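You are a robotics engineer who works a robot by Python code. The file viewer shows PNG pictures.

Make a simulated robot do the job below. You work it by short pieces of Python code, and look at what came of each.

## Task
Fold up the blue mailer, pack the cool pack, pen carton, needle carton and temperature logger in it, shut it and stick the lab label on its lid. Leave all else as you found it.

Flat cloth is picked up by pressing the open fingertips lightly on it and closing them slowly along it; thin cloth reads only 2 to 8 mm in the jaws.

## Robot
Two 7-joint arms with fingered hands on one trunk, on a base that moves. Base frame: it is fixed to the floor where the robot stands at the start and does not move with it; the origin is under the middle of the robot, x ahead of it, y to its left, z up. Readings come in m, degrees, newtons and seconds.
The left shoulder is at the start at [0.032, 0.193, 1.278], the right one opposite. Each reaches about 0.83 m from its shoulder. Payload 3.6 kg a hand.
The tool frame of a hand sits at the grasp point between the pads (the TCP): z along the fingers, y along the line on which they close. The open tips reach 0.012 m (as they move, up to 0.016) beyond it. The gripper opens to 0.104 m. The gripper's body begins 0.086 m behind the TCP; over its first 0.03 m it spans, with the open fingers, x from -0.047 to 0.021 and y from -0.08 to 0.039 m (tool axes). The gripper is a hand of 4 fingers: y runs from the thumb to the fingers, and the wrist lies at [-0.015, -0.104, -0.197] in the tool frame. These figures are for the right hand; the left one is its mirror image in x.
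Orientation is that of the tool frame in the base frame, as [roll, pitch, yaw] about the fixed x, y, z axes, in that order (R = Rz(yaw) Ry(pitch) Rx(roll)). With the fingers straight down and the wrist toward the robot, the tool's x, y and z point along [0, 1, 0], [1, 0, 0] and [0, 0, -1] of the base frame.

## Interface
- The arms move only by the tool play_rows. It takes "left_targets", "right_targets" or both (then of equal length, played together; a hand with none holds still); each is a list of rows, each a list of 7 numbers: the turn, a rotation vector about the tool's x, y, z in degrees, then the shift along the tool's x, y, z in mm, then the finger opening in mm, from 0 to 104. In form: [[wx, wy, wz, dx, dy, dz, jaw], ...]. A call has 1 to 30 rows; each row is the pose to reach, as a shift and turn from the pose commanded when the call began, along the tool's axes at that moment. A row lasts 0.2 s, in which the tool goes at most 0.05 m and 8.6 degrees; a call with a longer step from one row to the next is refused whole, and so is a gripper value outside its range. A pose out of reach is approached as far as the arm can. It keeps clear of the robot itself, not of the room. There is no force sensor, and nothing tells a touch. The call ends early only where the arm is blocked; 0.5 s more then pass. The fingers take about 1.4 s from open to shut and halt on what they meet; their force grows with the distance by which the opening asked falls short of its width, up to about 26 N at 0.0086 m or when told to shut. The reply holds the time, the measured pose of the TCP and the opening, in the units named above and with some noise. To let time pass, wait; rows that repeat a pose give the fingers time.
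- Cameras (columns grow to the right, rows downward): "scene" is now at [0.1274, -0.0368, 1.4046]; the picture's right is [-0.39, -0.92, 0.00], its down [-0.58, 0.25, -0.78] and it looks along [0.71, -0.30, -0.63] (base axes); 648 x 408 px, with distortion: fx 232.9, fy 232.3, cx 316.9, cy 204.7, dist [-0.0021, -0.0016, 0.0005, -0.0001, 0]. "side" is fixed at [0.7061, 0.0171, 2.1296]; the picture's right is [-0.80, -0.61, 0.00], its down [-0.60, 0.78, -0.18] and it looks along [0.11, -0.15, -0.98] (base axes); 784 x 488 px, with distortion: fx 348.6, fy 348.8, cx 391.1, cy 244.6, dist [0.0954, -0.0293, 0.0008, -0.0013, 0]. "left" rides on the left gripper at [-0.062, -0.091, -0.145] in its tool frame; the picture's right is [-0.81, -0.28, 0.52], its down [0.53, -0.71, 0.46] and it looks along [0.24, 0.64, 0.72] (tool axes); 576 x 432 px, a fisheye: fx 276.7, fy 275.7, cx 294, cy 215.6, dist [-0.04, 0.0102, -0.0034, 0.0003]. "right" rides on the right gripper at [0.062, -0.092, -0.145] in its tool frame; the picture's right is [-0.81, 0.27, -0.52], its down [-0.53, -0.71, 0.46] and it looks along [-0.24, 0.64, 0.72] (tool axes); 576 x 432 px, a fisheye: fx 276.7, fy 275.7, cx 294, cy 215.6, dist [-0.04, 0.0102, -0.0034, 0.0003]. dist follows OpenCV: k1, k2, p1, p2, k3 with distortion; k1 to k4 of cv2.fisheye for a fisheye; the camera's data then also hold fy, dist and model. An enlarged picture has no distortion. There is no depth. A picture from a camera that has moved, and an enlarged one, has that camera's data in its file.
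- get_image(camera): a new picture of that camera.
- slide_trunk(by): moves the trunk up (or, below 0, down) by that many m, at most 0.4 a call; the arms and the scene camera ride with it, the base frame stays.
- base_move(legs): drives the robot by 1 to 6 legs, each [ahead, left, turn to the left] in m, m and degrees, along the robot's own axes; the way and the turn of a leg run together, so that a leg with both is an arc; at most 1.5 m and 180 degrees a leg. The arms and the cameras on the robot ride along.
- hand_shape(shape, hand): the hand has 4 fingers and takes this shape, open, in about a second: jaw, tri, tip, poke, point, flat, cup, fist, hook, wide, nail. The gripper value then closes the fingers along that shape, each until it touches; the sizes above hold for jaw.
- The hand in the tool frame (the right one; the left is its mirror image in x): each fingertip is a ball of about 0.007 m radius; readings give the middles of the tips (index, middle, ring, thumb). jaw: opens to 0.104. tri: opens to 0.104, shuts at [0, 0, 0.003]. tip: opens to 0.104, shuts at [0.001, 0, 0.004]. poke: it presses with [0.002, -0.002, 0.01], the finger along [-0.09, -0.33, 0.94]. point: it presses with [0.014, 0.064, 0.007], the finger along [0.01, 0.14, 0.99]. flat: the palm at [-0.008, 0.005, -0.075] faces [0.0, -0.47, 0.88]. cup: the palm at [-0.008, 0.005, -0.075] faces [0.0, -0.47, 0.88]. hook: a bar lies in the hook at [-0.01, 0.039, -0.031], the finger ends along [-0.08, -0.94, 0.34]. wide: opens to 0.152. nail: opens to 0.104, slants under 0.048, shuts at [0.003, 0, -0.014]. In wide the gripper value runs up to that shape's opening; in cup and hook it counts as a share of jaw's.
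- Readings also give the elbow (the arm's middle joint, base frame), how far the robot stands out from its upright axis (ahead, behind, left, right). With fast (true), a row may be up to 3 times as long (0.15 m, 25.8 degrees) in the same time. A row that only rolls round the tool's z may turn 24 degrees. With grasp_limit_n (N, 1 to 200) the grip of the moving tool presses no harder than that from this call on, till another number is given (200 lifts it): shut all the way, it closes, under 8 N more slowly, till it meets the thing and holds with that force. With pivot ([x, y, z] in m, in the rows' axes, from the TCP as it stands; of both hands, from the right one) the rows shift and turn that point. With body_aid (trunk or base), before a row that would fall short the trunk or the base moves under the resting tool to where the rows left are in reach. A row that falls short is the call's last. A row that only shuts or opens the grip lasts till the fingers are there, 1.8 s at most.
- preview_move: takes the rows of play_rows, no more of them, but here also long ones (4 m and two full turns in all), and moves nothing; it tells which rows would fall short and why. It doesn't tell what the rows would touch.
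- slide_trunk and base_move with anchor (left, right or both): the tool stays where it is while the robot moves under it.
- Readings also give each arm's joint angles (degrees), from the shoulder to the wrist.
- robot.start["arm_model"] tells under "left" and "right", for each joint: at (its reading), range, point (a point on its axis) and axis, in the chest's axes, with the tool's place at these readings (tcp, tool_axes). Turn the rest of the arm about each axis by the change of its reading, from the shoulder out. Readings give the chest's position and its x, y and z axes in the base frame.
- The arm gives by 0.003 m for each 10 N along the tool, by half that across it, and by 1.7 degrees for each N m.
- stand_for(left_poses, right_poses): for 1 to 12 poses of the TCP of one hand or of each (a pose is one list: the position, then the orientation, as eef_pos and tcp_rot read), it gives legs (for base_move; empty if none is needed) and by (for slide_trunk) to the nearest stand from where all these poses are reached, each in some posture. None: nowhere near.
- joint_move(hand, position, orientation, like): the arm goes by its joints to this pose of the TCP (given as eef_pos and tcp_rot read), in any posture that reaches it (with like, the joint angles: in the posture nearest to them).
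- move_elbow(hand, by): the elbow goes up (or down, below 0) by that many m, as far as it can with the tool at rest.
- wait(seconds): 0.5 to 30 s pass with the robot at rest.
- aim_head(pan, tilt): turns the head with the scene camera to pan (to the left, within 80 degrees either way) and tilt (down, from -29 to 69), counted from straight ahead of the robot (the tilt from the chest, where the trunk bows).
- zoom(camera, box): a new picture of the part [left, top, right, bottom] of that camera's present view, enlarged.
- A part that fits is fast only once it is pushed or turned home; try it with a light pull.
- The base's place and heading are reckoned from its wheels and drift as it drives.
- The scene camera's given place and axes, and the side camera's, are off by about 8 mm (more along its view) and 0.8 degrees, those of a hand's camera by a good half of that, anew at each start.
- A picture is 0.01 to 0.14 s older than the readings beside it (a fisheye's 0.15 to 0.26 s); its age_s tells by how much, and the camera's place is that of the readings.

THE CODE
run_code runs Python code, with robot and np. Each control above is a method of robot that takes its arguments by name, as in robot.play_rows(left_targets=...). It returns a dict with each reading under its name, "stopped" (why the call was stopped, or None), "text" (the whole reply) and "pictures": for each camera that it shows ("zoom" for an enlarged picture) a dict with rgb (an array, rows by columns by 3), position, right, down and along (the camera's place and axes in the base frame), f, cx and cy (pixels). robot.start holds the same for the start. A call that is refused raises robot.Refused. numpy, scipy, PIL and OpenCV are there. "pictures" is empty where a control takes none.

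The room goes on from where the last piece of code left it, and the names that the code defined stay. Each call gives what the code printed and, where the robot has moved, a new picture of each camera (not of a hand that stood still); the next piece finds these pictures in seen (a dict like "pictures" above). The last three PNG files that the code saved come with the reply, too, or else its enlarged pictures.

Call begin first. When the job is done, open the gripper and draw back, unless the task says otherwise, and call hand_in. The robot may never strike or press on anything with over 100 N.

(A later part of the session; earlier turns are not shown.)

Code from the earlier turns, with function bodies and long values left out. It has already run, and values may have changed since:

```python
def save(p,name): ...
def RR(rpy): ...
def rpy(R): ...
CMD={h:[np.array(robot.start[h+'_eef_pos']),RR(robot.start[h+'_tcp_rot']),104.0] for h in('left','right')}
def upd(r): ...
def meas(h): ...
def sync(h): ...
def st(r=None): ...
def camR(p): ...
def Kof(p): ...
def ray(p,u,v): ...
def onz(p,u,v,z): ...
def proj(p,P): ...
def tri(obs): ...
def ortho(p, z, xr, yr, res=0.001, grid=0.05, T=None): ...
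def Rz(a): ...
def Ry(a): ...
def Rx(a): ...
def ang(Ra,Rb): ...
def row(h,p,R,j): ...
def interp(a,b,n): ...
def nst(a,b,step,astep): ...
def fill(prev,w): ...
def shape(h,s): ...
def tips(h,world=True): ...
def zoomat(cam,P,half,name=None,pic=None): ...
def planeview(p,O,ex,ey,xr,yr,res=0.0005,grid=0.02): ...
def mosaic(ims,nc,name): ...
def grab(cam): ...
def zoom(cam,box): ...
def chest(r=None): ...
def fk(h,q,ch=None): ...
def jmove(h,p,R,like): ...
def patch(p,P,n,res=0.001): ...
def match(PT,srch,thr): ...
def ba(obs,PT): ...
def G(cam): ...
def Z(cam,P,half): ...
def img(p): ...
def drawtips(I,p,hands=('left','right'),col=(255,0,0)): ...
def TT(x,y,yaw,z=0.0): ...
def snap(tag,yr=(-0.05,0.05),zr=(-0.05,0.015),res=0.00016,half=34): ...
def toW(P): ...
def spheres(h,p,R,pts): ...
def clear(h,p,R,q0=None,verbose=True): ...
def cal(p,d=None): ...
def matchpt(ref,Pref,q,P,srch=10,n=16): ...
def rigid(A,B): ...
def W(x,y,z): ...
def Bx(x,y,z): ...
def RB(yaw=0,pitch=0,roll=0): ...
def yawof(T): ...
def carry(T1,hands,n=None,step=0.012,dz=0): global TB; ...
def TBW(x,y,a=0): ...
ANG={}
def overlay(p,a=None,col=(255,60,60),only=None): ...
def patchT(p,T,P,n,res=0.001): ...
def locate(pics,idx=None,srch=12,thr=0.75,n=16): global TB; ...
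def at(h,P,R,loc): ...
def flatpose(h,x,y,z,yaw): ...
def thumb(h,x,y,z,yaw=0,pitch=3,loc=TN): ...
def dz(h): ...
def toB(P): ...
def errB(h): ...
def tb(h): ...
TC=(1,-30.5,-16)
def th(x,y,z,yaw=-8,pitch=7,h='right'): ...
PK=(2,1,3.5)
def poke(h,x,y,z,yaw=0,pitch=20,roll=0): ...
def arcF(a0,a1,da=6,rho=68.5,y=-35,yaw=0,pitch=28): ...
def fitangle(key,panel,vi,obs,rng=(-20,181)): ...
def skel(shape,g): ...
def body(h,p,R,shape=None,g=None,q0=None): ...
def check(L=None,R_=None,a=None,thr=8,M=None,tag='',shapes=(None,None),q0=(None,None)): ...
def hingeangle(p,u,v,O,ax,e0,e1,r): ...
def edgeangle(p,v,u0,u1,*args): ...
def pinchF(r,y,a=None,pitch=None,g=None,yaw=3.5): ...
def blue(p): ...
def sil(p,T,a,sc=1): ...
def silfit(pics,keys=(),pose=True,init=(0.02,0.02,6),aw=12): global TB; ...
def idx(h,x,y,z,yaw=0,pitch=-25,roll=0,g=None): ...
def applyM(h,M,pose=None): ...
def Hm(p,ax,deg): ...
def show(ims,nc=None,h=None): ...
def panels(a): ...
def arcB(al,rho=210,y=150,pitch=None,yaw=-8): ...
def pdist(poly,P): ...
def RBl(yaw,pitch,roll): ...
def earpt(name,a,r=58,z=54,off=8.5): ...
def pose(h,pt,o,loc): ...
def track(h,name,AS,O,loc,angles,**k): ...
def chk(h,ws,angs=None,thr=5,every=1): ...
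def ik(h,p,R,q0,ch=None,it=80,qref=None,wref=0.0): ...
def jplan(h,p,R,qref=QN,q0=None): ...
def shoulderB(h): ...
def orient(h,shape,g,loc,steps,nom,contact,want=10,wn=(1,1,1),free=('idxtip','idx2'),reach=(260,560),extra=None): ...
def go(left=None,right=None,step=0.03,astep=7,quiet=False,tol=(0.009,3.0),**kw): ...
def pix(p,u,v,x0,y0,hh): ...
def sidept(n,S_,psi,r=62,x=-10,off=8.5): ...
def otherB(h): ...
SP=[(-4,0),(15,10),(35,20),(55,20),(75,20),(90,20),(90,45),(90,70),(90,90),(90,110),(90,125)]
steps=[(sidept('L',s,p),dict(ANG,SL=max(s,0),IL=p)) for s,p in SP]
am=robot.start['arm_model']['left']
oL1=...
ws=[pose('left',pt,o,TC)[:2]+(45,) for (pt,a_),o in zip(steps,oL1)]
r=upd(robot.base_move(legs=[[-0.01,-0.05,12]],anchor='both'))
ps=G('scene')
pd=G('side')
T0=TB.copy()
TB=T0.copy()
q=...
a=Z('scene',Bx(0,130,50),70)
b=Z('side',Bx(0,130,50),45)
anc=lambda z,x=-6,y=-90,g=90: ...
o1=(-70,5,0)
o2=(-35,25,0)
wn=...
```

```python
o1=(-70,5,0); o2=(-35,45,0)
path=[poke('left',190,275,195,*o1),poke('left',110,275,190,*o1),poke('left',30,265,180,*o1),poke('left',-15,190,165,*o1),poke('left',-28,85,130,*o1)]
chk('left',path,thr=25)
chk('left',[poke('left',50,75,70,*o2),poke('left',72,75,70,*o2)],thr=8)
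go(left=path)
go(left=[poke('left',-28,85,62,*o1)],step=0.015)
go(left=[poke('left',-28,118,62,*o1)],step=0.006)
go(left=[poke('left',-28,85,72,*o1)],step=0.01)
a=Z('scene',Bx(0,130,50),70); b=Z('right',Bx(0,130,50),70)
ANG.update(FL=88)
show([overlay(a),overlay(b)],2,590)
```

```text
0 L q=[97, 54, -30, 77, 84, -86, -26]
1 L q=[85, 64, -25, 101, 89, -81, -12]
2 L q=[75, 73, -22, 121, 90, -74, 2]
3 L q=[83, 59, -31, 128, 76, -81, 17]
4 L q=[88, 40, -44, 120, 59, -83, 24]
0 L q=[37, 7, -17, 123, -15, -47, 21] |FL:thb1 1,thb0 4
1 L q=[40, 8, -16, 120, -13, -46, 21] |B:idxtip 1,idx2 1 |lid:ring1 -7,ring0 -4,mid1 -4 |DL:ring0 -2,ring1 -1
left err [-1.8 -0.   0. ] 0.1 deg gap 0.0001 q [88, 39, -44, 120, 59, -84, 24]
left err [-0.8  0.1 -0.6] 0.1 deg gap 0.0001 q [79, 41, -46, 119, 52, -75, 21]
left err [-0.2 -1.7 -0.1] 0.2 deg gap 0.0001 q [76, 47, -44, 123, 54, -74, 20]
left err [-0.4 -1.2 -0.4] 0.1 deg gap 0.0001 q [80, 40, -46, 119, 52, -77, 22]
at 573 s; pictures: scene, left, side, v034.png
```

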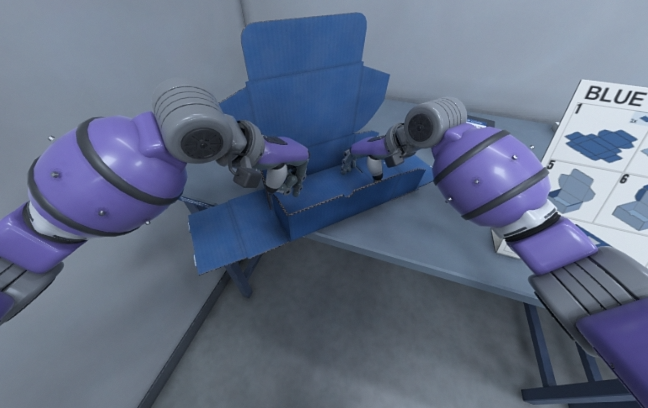

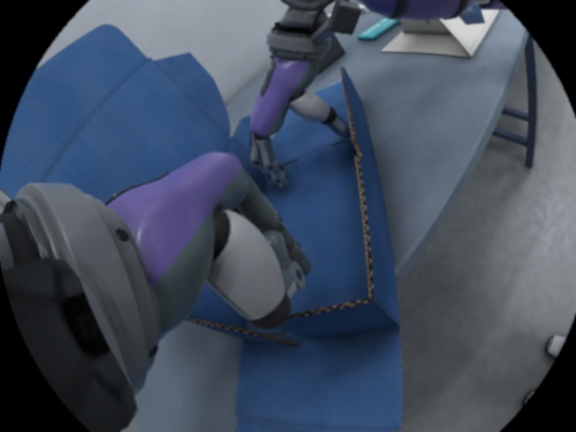

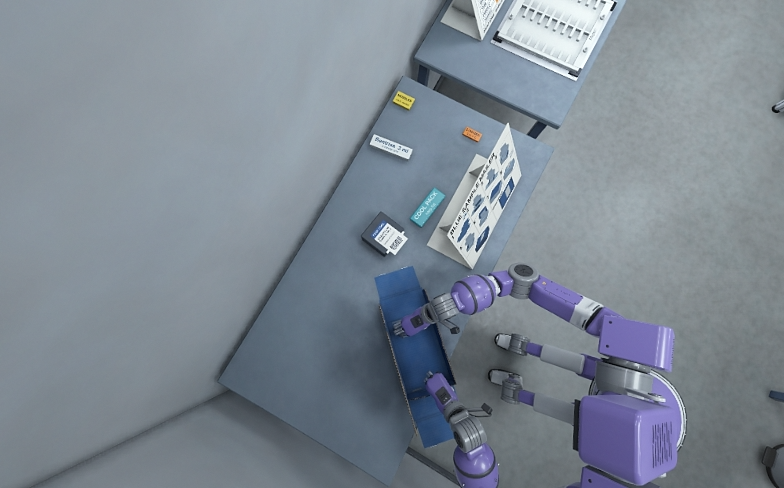

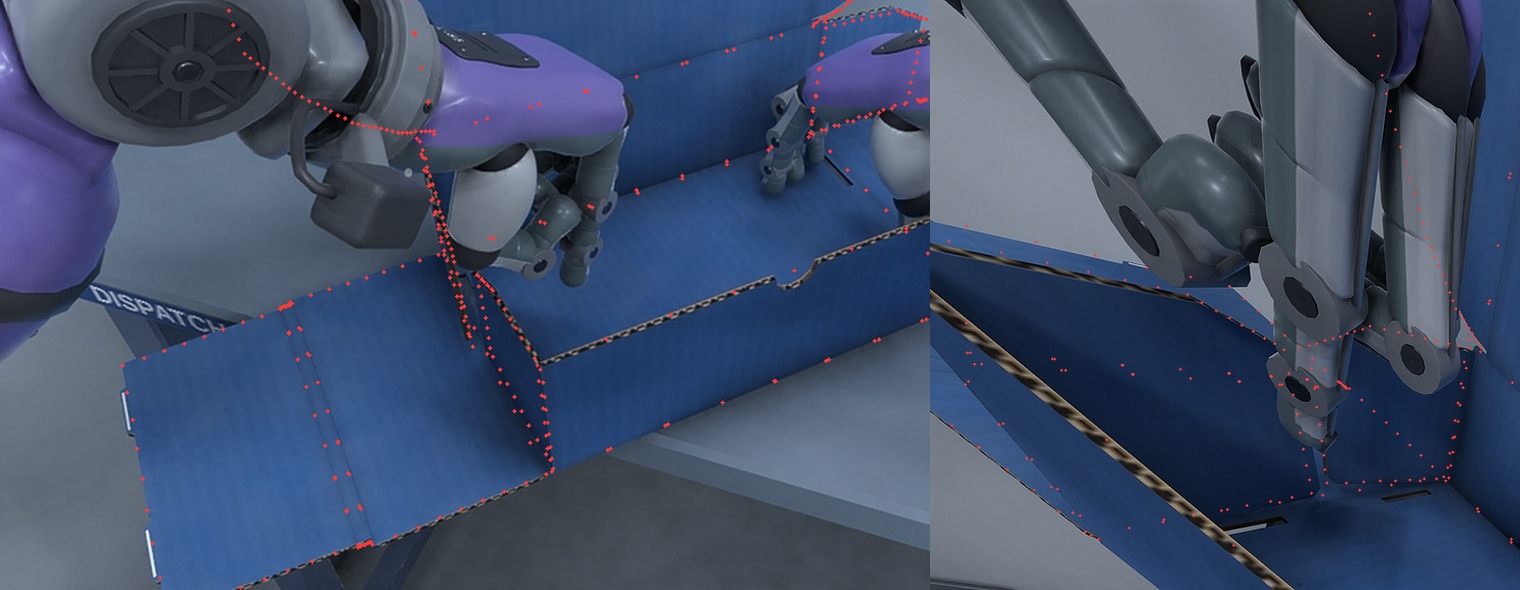

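```python
go(left=[poke('left',-60,78,70,*o1)],step=0.012,quiet=True)
go(left=[poke('left',-77,78,70,*o1)],step=0.005)
go(left=[poke('left',-20,70,72,*o1)],step=0.015,quiet=True)
ANG.update(F=86.5)
oo=orient('left','poke',0,PK,[(np.array([72,70,68.]),dict(ANG))],(-55,20,-25),('B',),extra=otherB('right'))
oo+=orient('left','poke',0,PK,[(np.array([72,70,68.]),dict(ANG))],(-55,20,25),('B',),extra=otherB('right'))
for o in oo: chk('left',[poke('left',20,70,72,*o),poke('left',72,70,68,*o)],thr=8)
```

```text
left err [0.1 0.2 0.8] 0.1 deg gap 0.0001 q [80, 38, -49, 127, 47, -81, 30]
0 [72, 70, 68] [-58, 42, 37] lid ring1 6.6 reach 365
0 [72, 70, 68] [-67, 27, 49] lid idx2 7.9 reach 365
0 L q=[62, 31, -60, 124, -37, -75, 45] |FL:thb0 4
1 L q=[65, 34, -57, 117, -33, -68, 48] |B:idxtip 1,idx2 3 |lid:ring1 7,idx2 7 |FL:ring0 8
0 L q=[73, 32, -68, 124, -25, -84, 31]
1 L q=[76, 35, -66, 117, -20, -75, 33] |B:idxtip 1,idx2 3
at 577 s; pictures: scene, left, side
```

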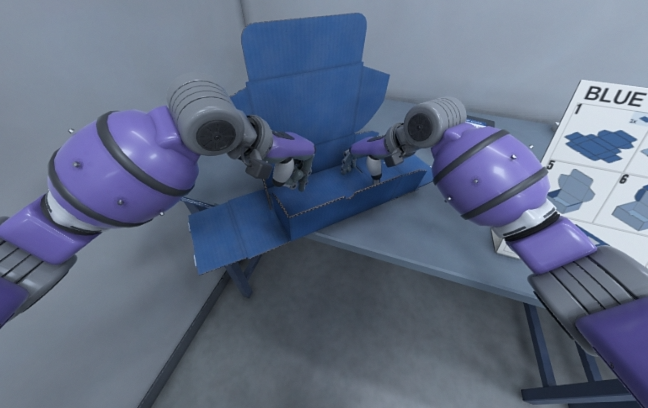

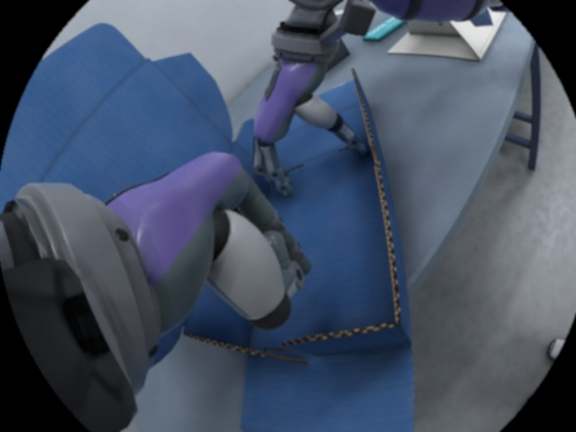

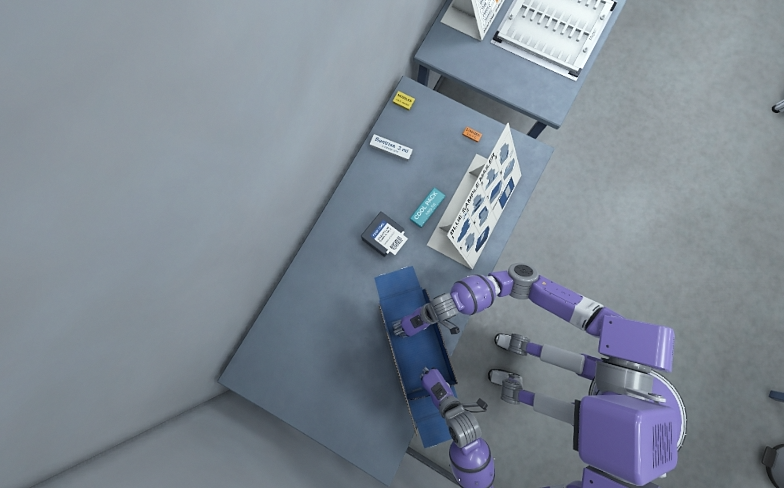

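```python
o3=(-67,22,42)
chk('left',[poke('left',0,70,90,*o1),poke('left',40,70,80,*o3),poke('left',72,70,68,*o3)],thr=8)
go(left=[poke('left',0,70,90,*o1),poke('left',40,70,80,*o3),poke('left',62,70,68,*o3)],step=0.02)
go(left=[poke('left',77,70,68,*o3)],step=0.005)
go(left=[poke('left',40,70,85,*o3),poke('left',-10,100,150,*o1)],step=0.02)
ps=G('scene'); pd=G('side'); T0=TB.copy()
silfit([ps,pd],keys=('B','lid'),pose=False,aw=4)
a=Z('scene',Bx(0,130,50),70); b=Z('right',Bx(0,130,50),90)
show([overlay(a),overlay(b)],2,590)
```

```text
0 L q=[85, 38, -46, 112, 56, -77, 18]
1 L q=[78, 35, -63, 123, -8, -81, 28]
2 L q=[78, 36, -63, 117, -6, -74, 28] |B:idxtip 1,idx2 3 |lid:ring1 2,idx2 7
left err [-0.2  0.2  1.1] 0.1 deg gap 0.0001 q [78, 36, -64, 119, -7, -76, 29]
left err [ 0.1 -0.5  0.8] 0.2 deg gap 0.0001 q [79, 37, -63, 117, -6, -73, 28]
left err [ 0.2 -0.3  0.6] 0.1 deg gap 0.0001 q [89, 41, -40, 118, 63, -85, 20]
silfit W [ 0.1076 -0.4115] yaw 45.5 {'B': 85.7, 'lid': 6.2}
at 583 s; pictures: scene, right, left, side, v035.png
```

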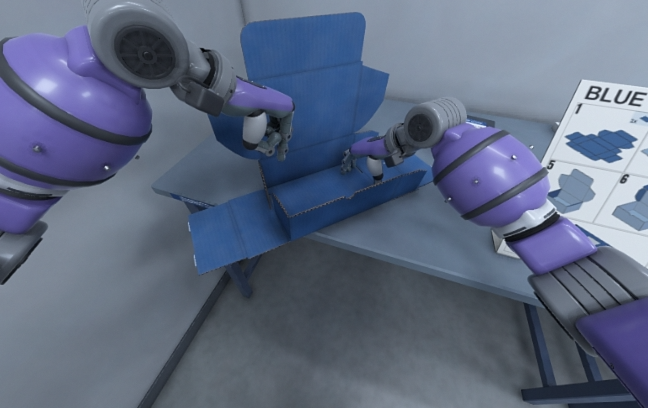

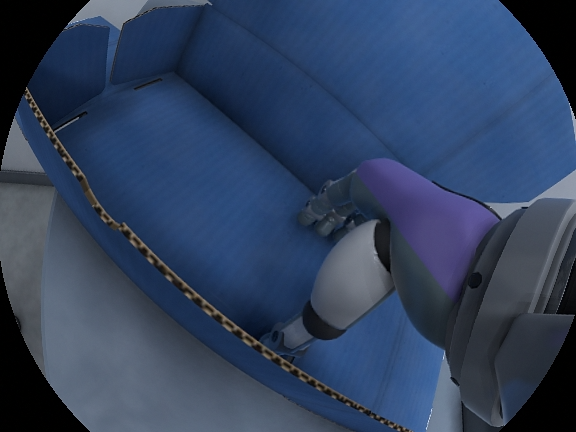

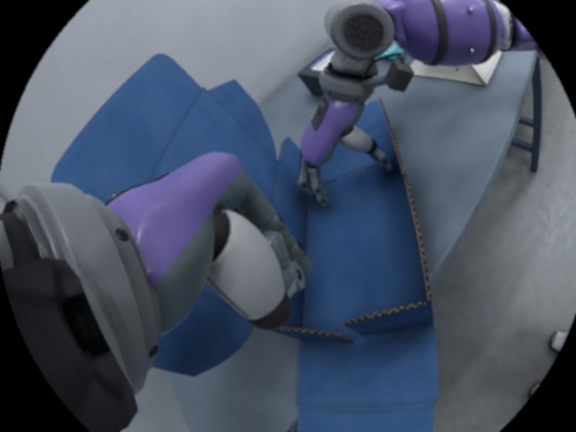

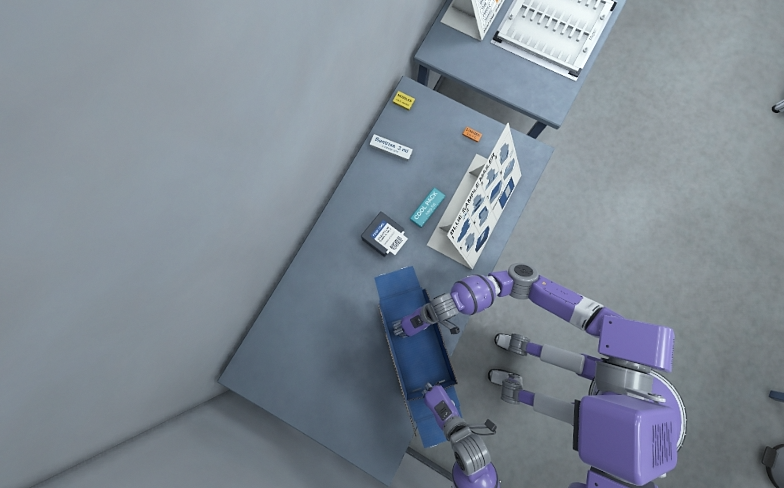

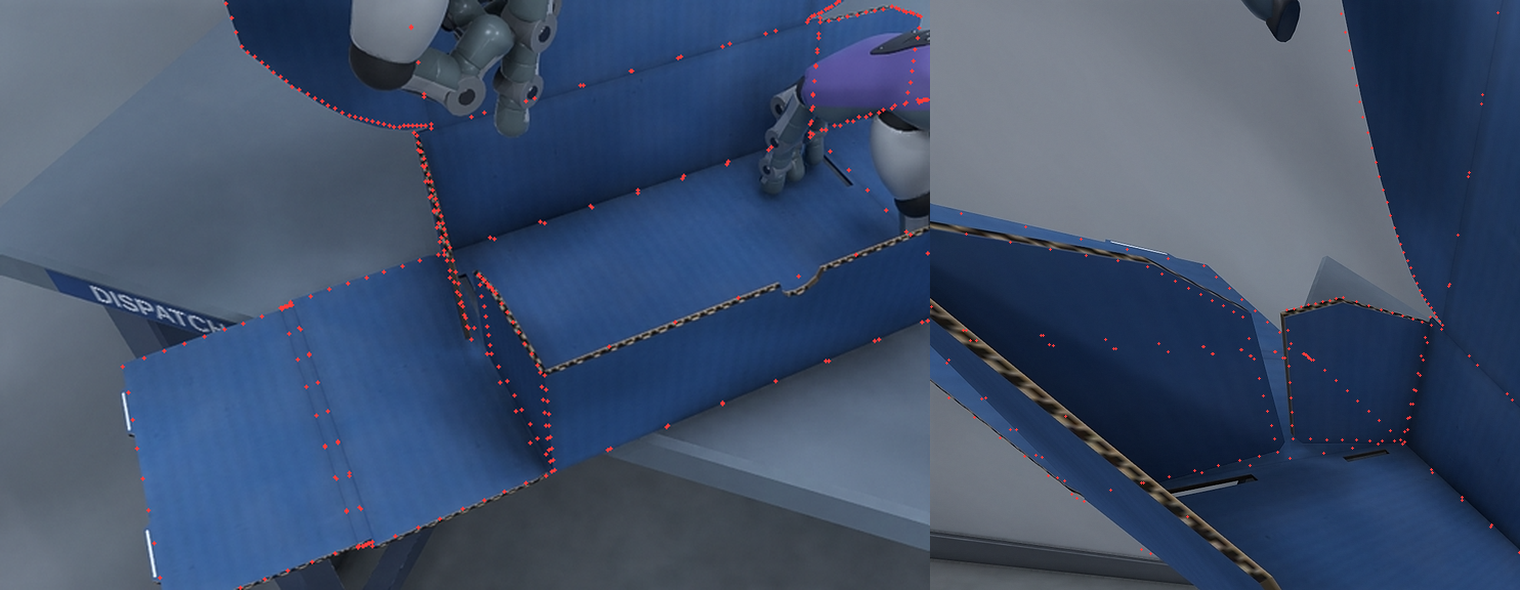

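```python
ANG.update(F=85)
go(left=[poke('left',-10,190,150,-72,15,0)])
shape('left','nail'); go(left=[(None,None,45)])
pre=[pose('left',(-10,270,110),(-74,30,0),TC),pose('left',(-10,335,40),(-74,38,0),TC),pose('left',(-10,330,-20),(-74,38,0),TC),pose('left',(-10,278,-18),(-74,38,0),TC)]
chk('left',pre,thr=8)
go(left=pre[:3])
a=Z('scene',Bx(0,280,20),80); b=G('left')
show([drawtips(overlay(a),a,('left',)),drawtips(overlay(b),b,('left',))],2,590)
```

```text
left err [-0.8 -0.7 -0. ] 0.2 deg gap 0.0001 q [67, 64, -22, 131, 74, -64, 12]
left err [-0.6 -0.8  0.4] 0.4 deg gap 0.0438 q [68, 64, -23, 131, 74, -65, 12]
0 L q=[41, 96, -28, 130, 111, -6, -29]
1 L q=[42, 100, -54, 121, 51, 28, 19]
2 L q=[40, 90, -55, 114, 46, 28, 16] |IL:idxtip 5,idx2 8
3 L q=[43, 82, -52, 116, 47, 16, 13] |IL:thb1 4,mid2 4,idxtip 7
left err [-0.7 -0.4  0.5] 0.1 deg gap 0.044 q [6, 38, 20, 114, 106, -46, -67]
at 590 s; pictures: scene, left, side, v036.png
```

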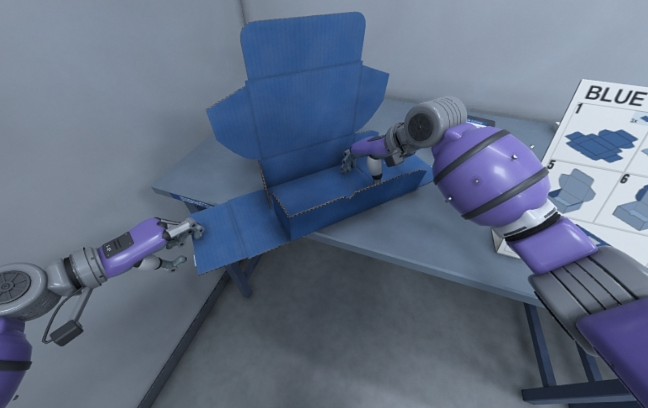

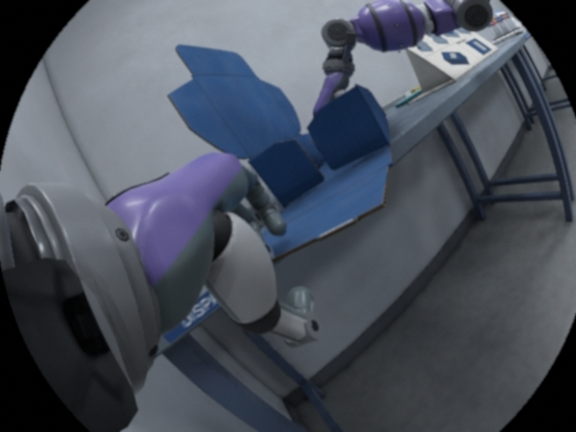

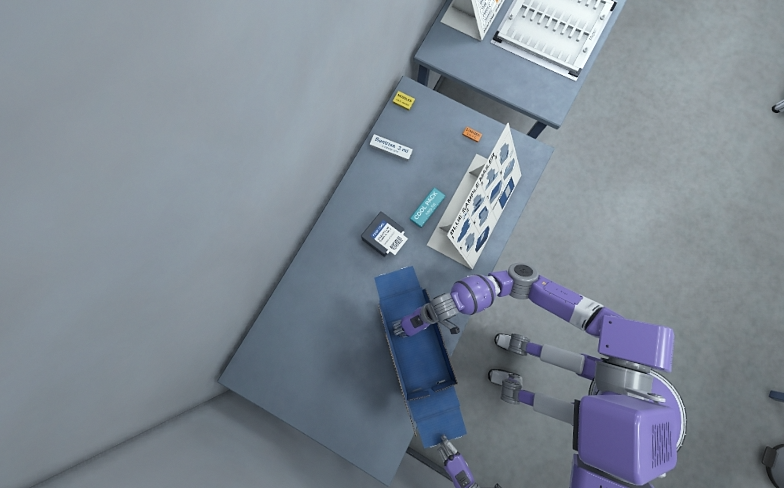

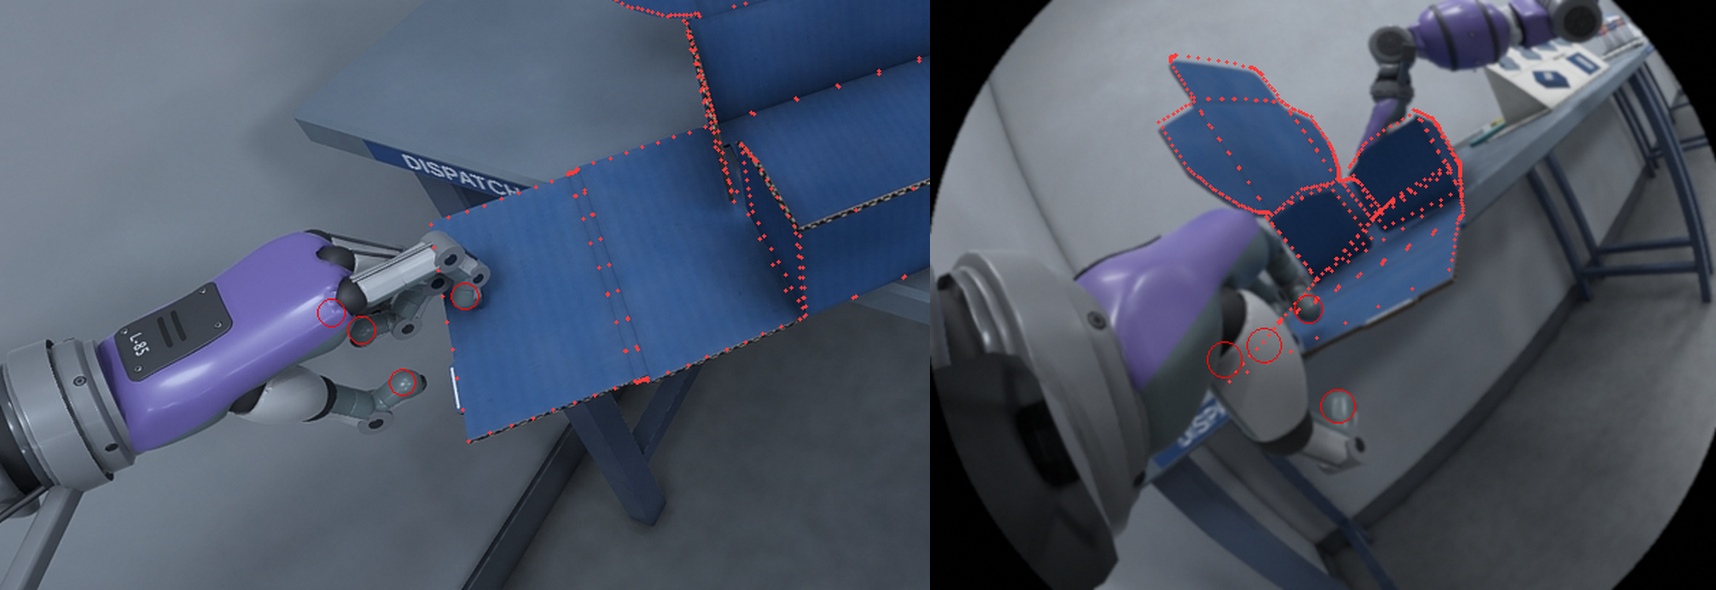

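```python
def sidetrack(h,n,SP,O,loc,nsub=3,**k):
    SP=np.array(SP,float); O=np.array(O,float); out=[]
    for i in range(len(SP)-1):
        for t in np.linspace(0,1,nsub+1)[1:]:
            sp=SP[i]*(1-t)+SP[i+1]*t; o=O[i]*(1-t)+O[i+1]*t
            out.append(pose(h,sidept(n,sp[0],sp[1],**k),o,loc))
    return out
go(left=[pose('left',(-10,278,-15),(-74,38,0),TC)],step=0.012)
w=sidetrack('left','L',SP[:6],oL1[:6],TC,nsub=4)
go(left=w[1:],step=0.02)
ANG.update(SL=88,IL=24)
a=Z('scene',Bx(0,130,90),80); b=Z('right',Bx(0,130,80),100)
show([drawtips(overlay(a),a,('left',)),overlay(b)],2,590)
print(errB('right'))
```

```text
left err [0.8 0.3 1.3] 0.2 deg gap 0.044 q [12, 41, 10, 117, 97, -39, -57]
left err [-0.2 -0.2  0.5] 0.2 deg gap 0.0457 q [66, 37, -24, 125, 50, -66, 7]
[ 2.7 -0.5  8.6]
at 596 s; pictures: scene, left, side, v037.png
```

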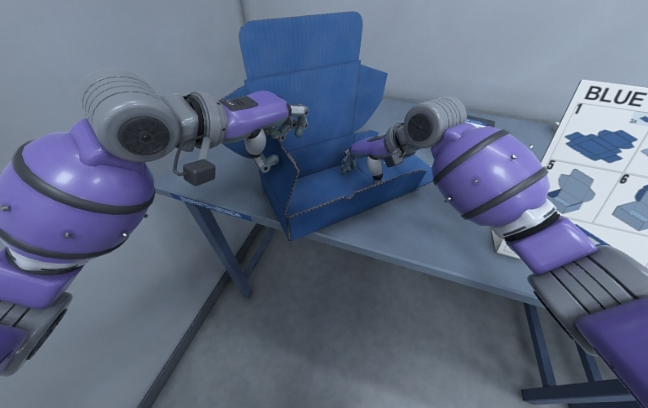

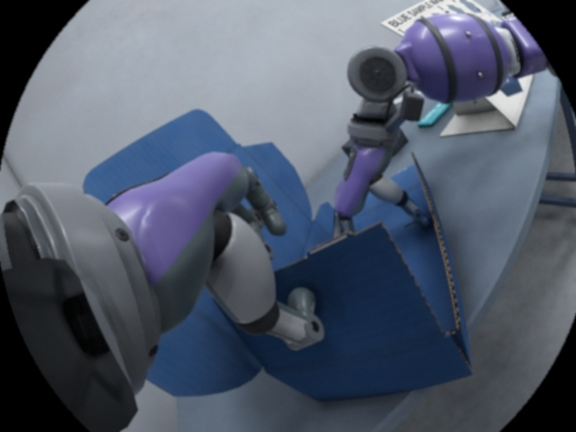

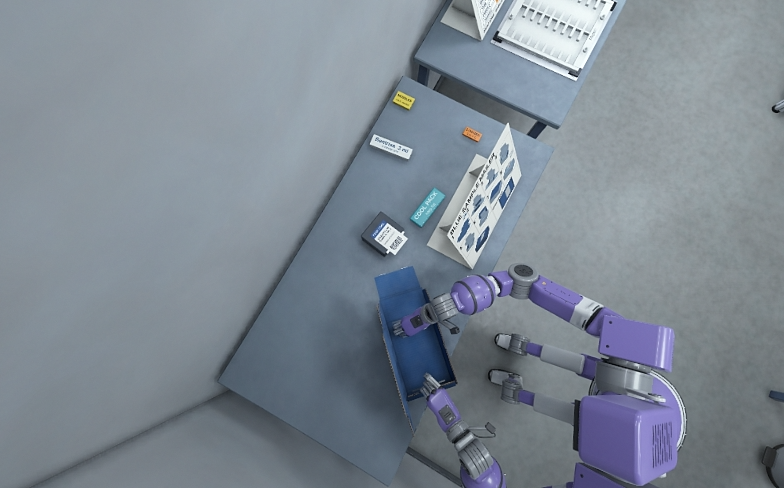

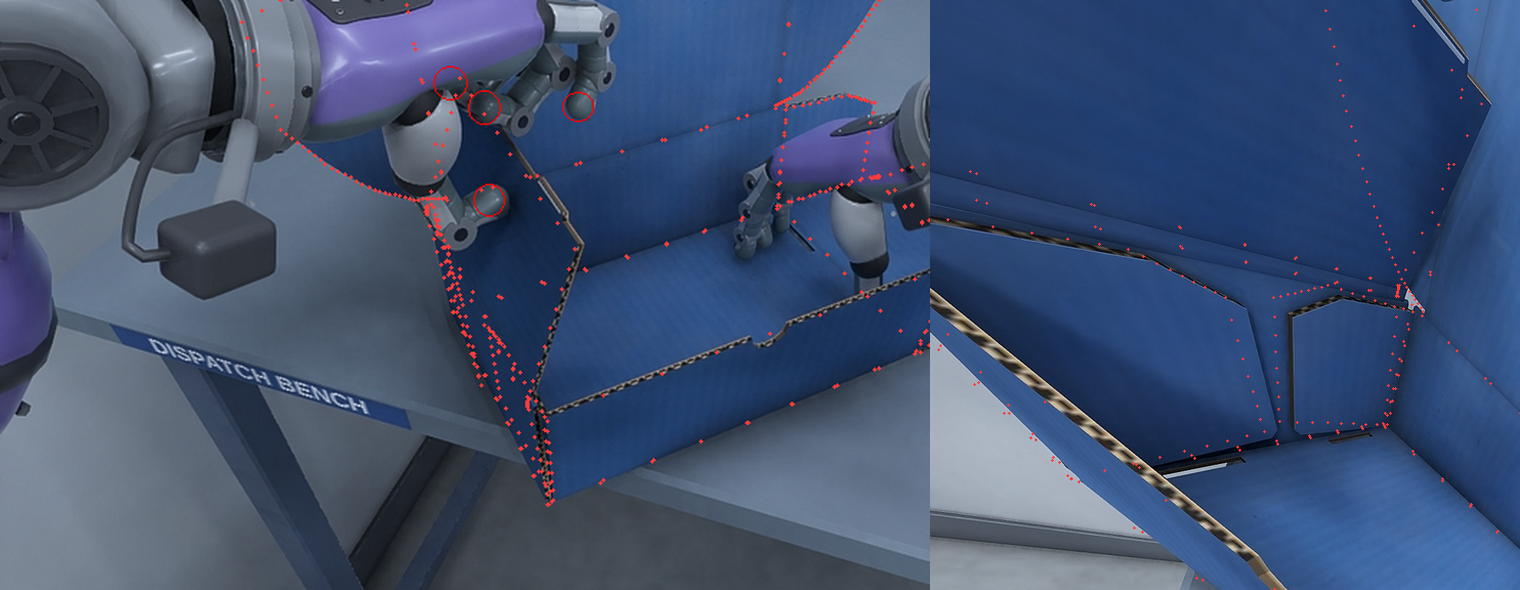

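```python
SP2=[(90,20),(90,45),(90,70),(90,85)]; O2=[oL1[5],oL1[6],oL1[7],(-68,-3,5)]
w=sidetrack('left','L',SP2,O2,TC,nsub=4)
go(left=w,step=0.012)
ANG.update(SL=90,IL=85)
a=Z('scene',Bx(0,100,70),65); b=Z('right',Bx(0,100,70),110); c=Z('side',Bx(0,90,80),40)
show([overlay(a),overlay(b),img(c)],3,480)
print(errB('right'))
```

```text
left err [-0.4 -1.   0.4] 0.3 deg gap 0.0452 q [86, 22, -43, 102, 44, -92, 14]
scaled 0.9466865969108121
[ 2.7 -0.5  8.7]
at 598 s; pictures: scene, left, side, v038.png
```

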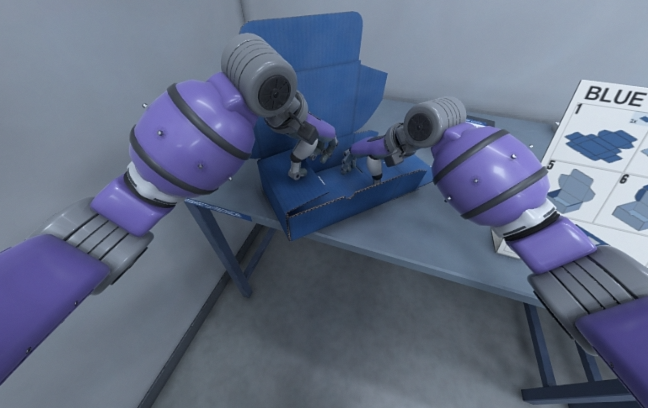

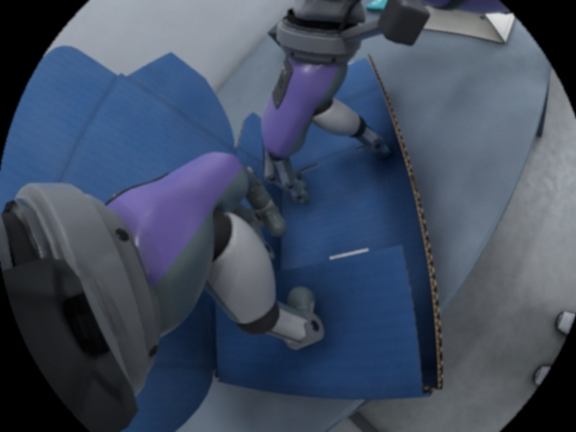

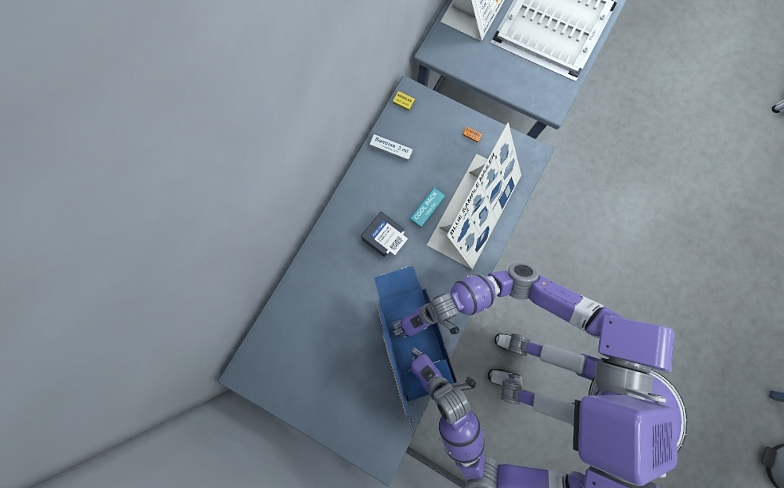

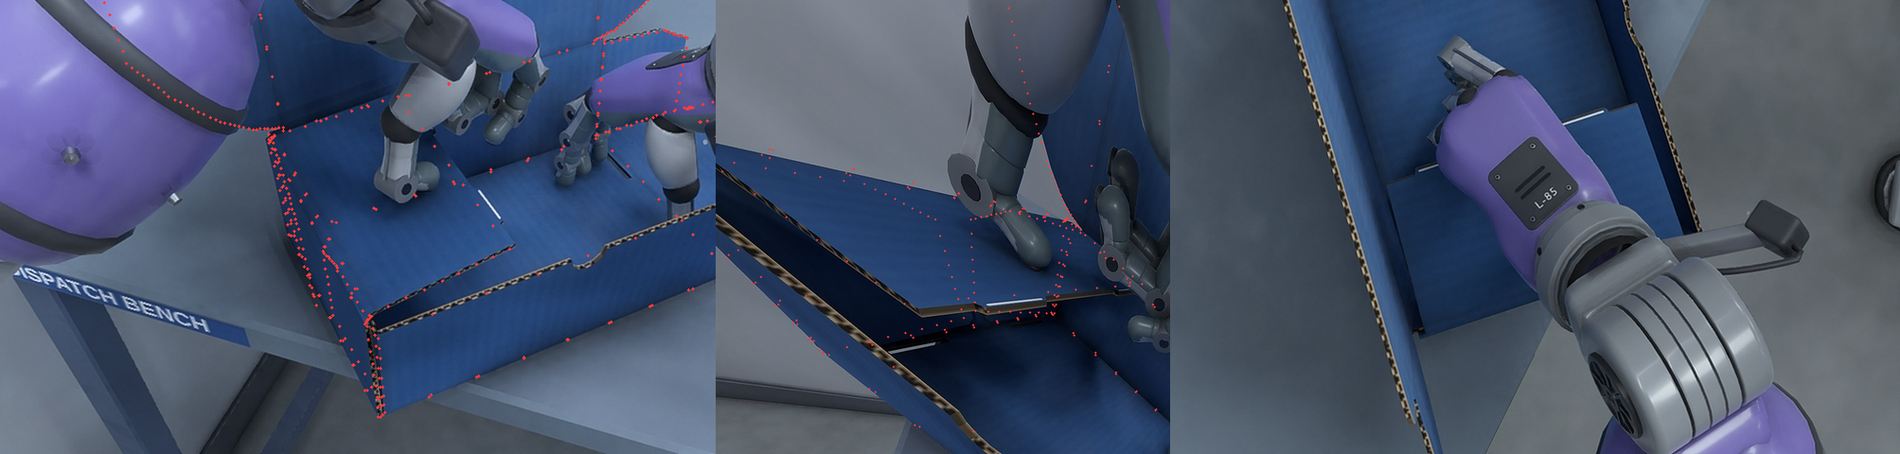

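```python
SP3=[(90,85),(90,110),(90,125)]; O3=[(-68,-3,5),(-66,-19,5),(-66,-27,5)]
w=sidetrack('left','L',SP3,O3,TC,nsub=4)
q=(None,None)
for ww,psi in zip(w[1::2],(97,110,117,125)): q=check(ww,None,dict(ANG,IL=psi),thr=3,q0=q)
go(left=w,step=0.008)
ANG.update(SL=90,IL=125)
a=Z('scene',Bx(0,100,70),65); b=Z('right',Bx(0,100,70),110)
# release along the same way
SP4=[(90,125),(90,110),(90,85),(88,60),(70,50),(55,40)]; O4=[(-66,-27,5),(-66,-19,5),(-68,-3,5),(-72,10,4),(-74,22,4),(-74,28,4)]
go(left=sidetrack('left','L',SP4,O4,TC,nsub=3),step=0.015)
c=Z('scene',Bx(0,150,80),75); d=Z('right',Bx(0,130,80),110)
show([overlay(a),img(b),img(c),img(d)],2,560)
```

```text
L q=[89, 19, -46, 95, 45, -97, 13] |IL:thbtip 1,thb2 2; hands: Lidx1-Rpalm 28
 L q=[91, 16, -48, 88, 46, -100, 12] |IL:thbtip 1,thb2 2; hands: Lidx0-Rpalm 31
 L q=[92, 15, -49, 84, 46, -102, 11] |IL:thbtip 1,thb2 2; hands: Lidx0-Rpalm 34
 L q=[92, 13, -51, 80, 47, -103, 10] |IL:thbtip 1,thb2 2; hands: Lpalm-Rpalm 34
left err [ 0.9 -0.7  1.3] 0.2 deg gap 0.0452 q [92, 13, -50, 80, 47, -103, 10]
left err [ 0.  -0.1  1.1] 0.4 deg gap 0.0452 q [54, 49, -14, 131, 58, -60, 4]
at 606 s; pictures: scene, left, side, v039.png
```

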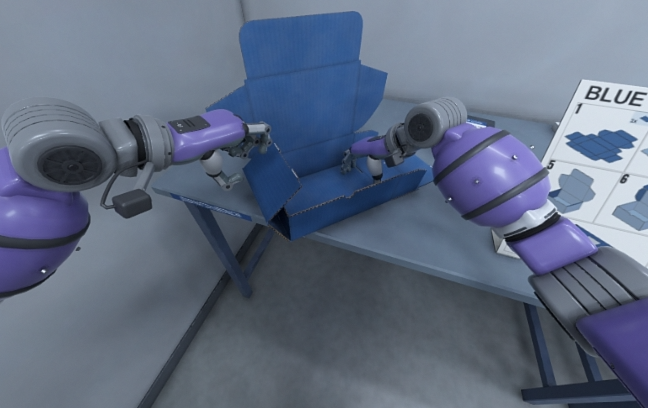

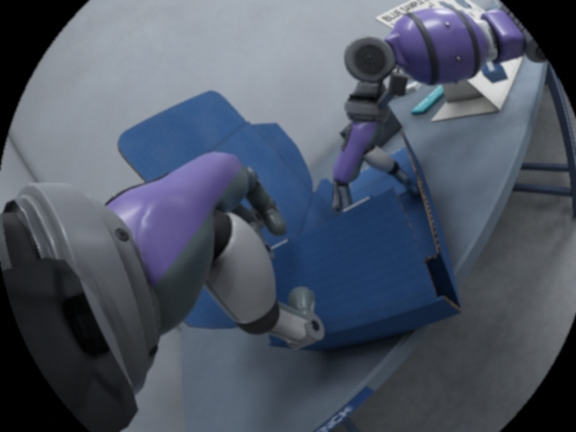

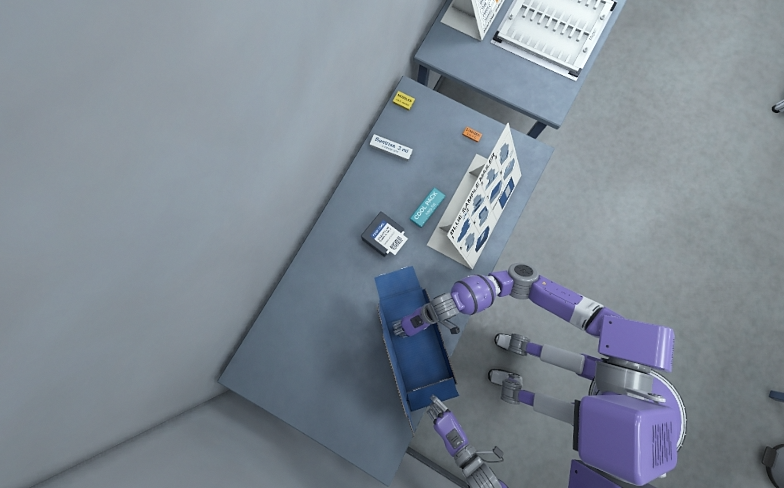

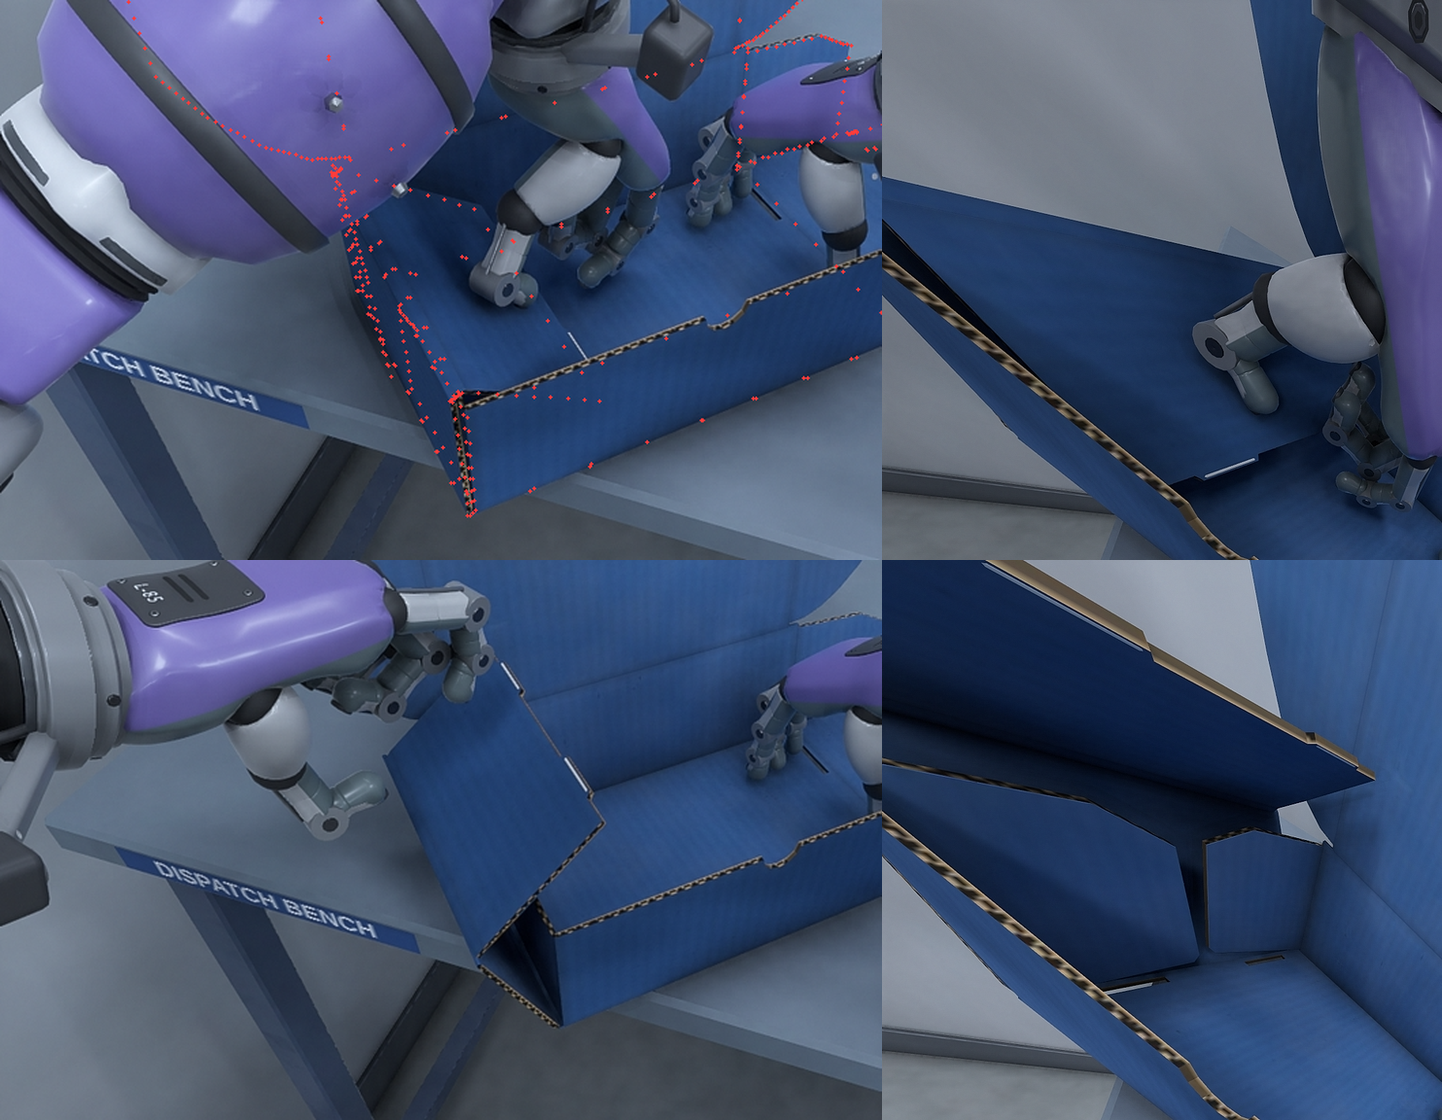

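```python
s_=c['rgb'].shape[0]/560
def onx(p,u,v,x):
    o,d=ray(p,u,v); ob=toB(o)[0]; db=TB[:3,:3].T@d; return ob+db*(x-ob[0])/db[0]
P1=onx(c,480*s_,(962-560)*s_,-81); P2=onx(c,603*s_,(824-560)*s_,-75)
print(P1,P2)
SLm=np.degrees(np.arctan2(P1[2]-1.5,P1[1]-126)); tot=np.degrees(np.arctan2(P2[2]-P1[2],P2[1]-P1[1])); print(SLm,tot,np.hypot(P1[2]-1.5,P1[1]-126),np.linalg.norm((P2-P1)[1:]))
ANG.update(SL=SLm,IL=tot-SLm+2)
show([overlay(c)],1,600)
```

```text
[-81.     157.0167  78.8292] [-75.      90.5973 132.462 ]
68.14432791102294 141.07954729508194 83.3177035509564 85.36985382822412
at 606 s; pictures: v040.png
```

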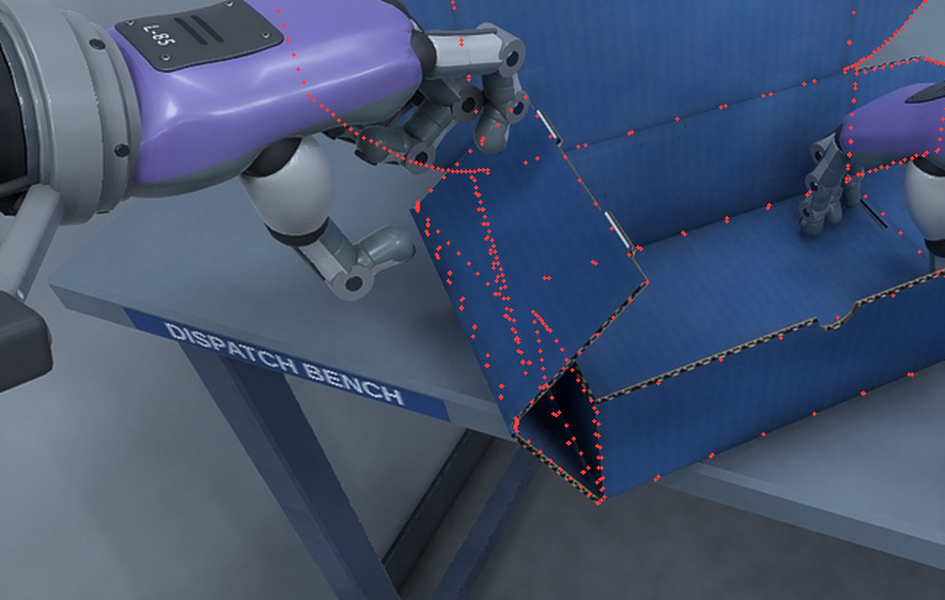

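```python
def jawpose(h,n,Fp,Tp,x=0,dyaw=0):
    s=1 if n=='L' else -1
    Fp=np.array(Fp,float); Tp=np.array(Tp,float); d=Fp-Tp
    pitch=np.degrees(np.arctan2(d[1],-s*d[0])); g=np.hypot(*d)-15.5
    R=RB(-90*s+dyaw,pitch,0); m=(Fp+Tp)/2
    return (Bx(x,m[0],m[1])-R@[0,0,0.003],R,float(np.clip(g,0,104)))
def rollkeys(n,S0,p0,r=52):
    s=1 if n=='L' else -1
    K=[(S0,p0,None,22,(12,92)),(S0,p0,None,8.3,(12,88)),(90,p0,None,8.3,(12,78)),(90,90,(143,80),8.3,0),(90,105,(135,68),8.3,0),(90,125,(134.3,57),8.3,0),(90,145,(134.3,46),8.3,0),(90,165,(134.3,38),8.3,0),(90,180,(134.3,35),8.3,0)]
    out=[]
    for S_,ps_,T,off,pg in K:
        Fp=sidept(n,S_,ps_,r=r,off=off)[1:]
        T=Fp+(pg[1]+15.5)*np.array([s*np.cos(np.radians(pg[0])),-np.sin(np.radians(pg[0]))]) if T is None else np.array([s*T[0],T[1]])
        out.append((S_,ps_,Fp,T))
    return out
KL=rollkeys('L',68,75)
go(left=[pose('left',(-8,205,165),(-80,20,0),TC)])
shape('left','jaw')
q=(None,None)
for S_,ps_,Fp,T in KL:
    w=jawpose('left','L',Fp,T,x=-10); print(Fp.round(),T.round(),round(w[2]),end=' ')
    q=check(w,None,dict(ANG,SL=S_,IL=ps_),thr=4,q0=q)
```

```text
left err [0.2 0.3 0.6] 0.1 deg gap 0.0452 q [64, 54, -14, 125, 78, -68, -3]
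[127. 133.] [233. 111.] 92  L q=[67, 53, -20, 120, 85, -74, -15]
[119. 122.] [220. 101.] 88  L q=[67, 52, -21, 119, 83, -73, -15] |IL:midtip 1,idxtip 2
[ 74. 111.] [166.  92.] 78  L q=[72, 44, -29, 115, 76, -74, -12] |IL:midtip 1,idxtip 1
[70. 97.] [143  80] 60  L q=[71, 42, -30, 113, 74, -71, -13] |IL:midtip 0,idxtip 1
[69. 83.] [135  68] 52  L q=[70, 41, -31, 112, 72, -71, -14] |FL:thbtip 3 |SL:thbtip 2 |IL:midtip 0,idxtip 1
[73. 64.] [134.  57.] 46  L q=[73, 40, -34, 111, 70, -75, -12] |FL:thbtip 2 |SL:thbtip 2,thb2 4 |IL:midtip 0,idxtip 1,ringtip 4
[83. 49.] [134.  46.] 35  L q=[74, 39, -36, 109, 68, -77, -12] |FL:thbtip 2 |SL:thbtip 2,thb2 4 |IL:midtip 0,idxtip 1,ringtip 3
[98. 37.] [134.  38.] 21  L q=[76, 39, -38, 108, 67, -80, -11] |FL:thbtip 2 |SL:thbtip 2,thb2 4 |IL:midtip 1,idxtip 1,ringtip 3
[111.  33.] [134.  35.] 8  L q=[78, 38, -41, 107, 67, -85, -10] |FL:thbtip 2 |SL:thbtip 2,thb2 4 |IL:midtip 1,idxtip 1,ringtip 2
at 608 s; pictures: scene, left, side
```

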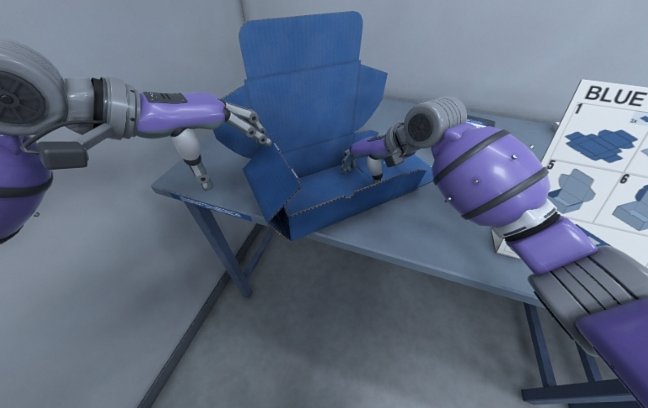

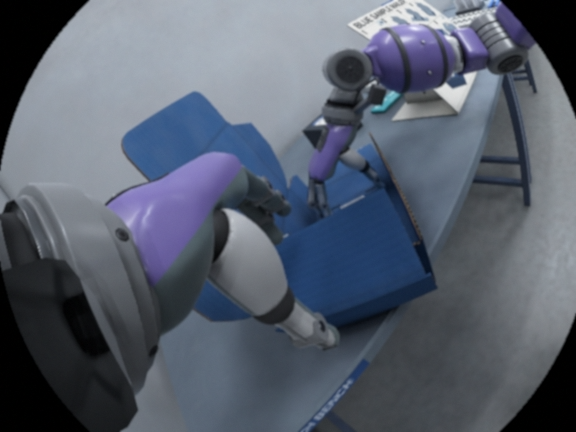

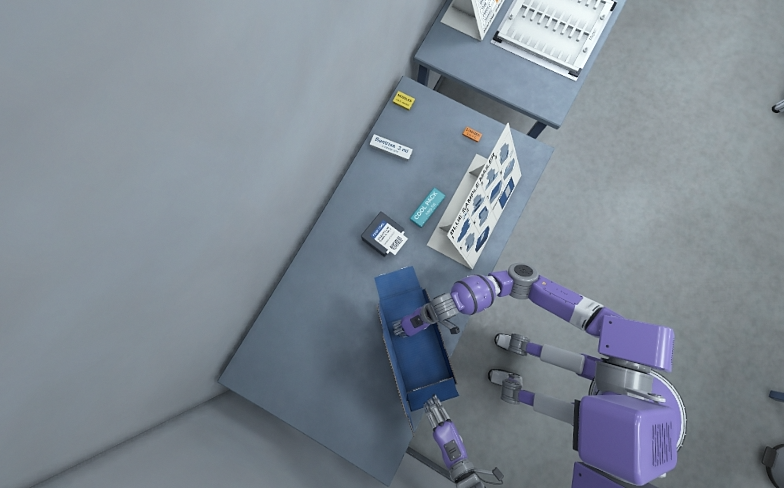

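```python
WL=[jawpose('left','L',Fp,T,x=-10) for _,_,Fp,T in KL]
go(left=[WL[0]],step=0.015)
go(left=WL[1:7],step=0.006,grasp_limit_n=24)
ANG.update(SL=90,IL=145)
a=Z('scene',Bx(0,100,60),60); b=Z('right',Bx(0,100,45),100)
show([drawtips(overlay(a),a,('left',)),overlay(b)],2,600)
print(errB('right'))
```

```text
left err [ 0.6 -0.5 -0.4] 0.3 deg gap 0.0935 q [66, 53, -19, 120, 84, -74, -15]
left err [ 0.1 -0.4  0.9] 0.2 deg gap 0.0359 q [74, 39, -36, 109, 68, -78, -12]
[ 2.6 -0.5  8.6]
at 615 s; pictures: scene, left, side, v041.png
```

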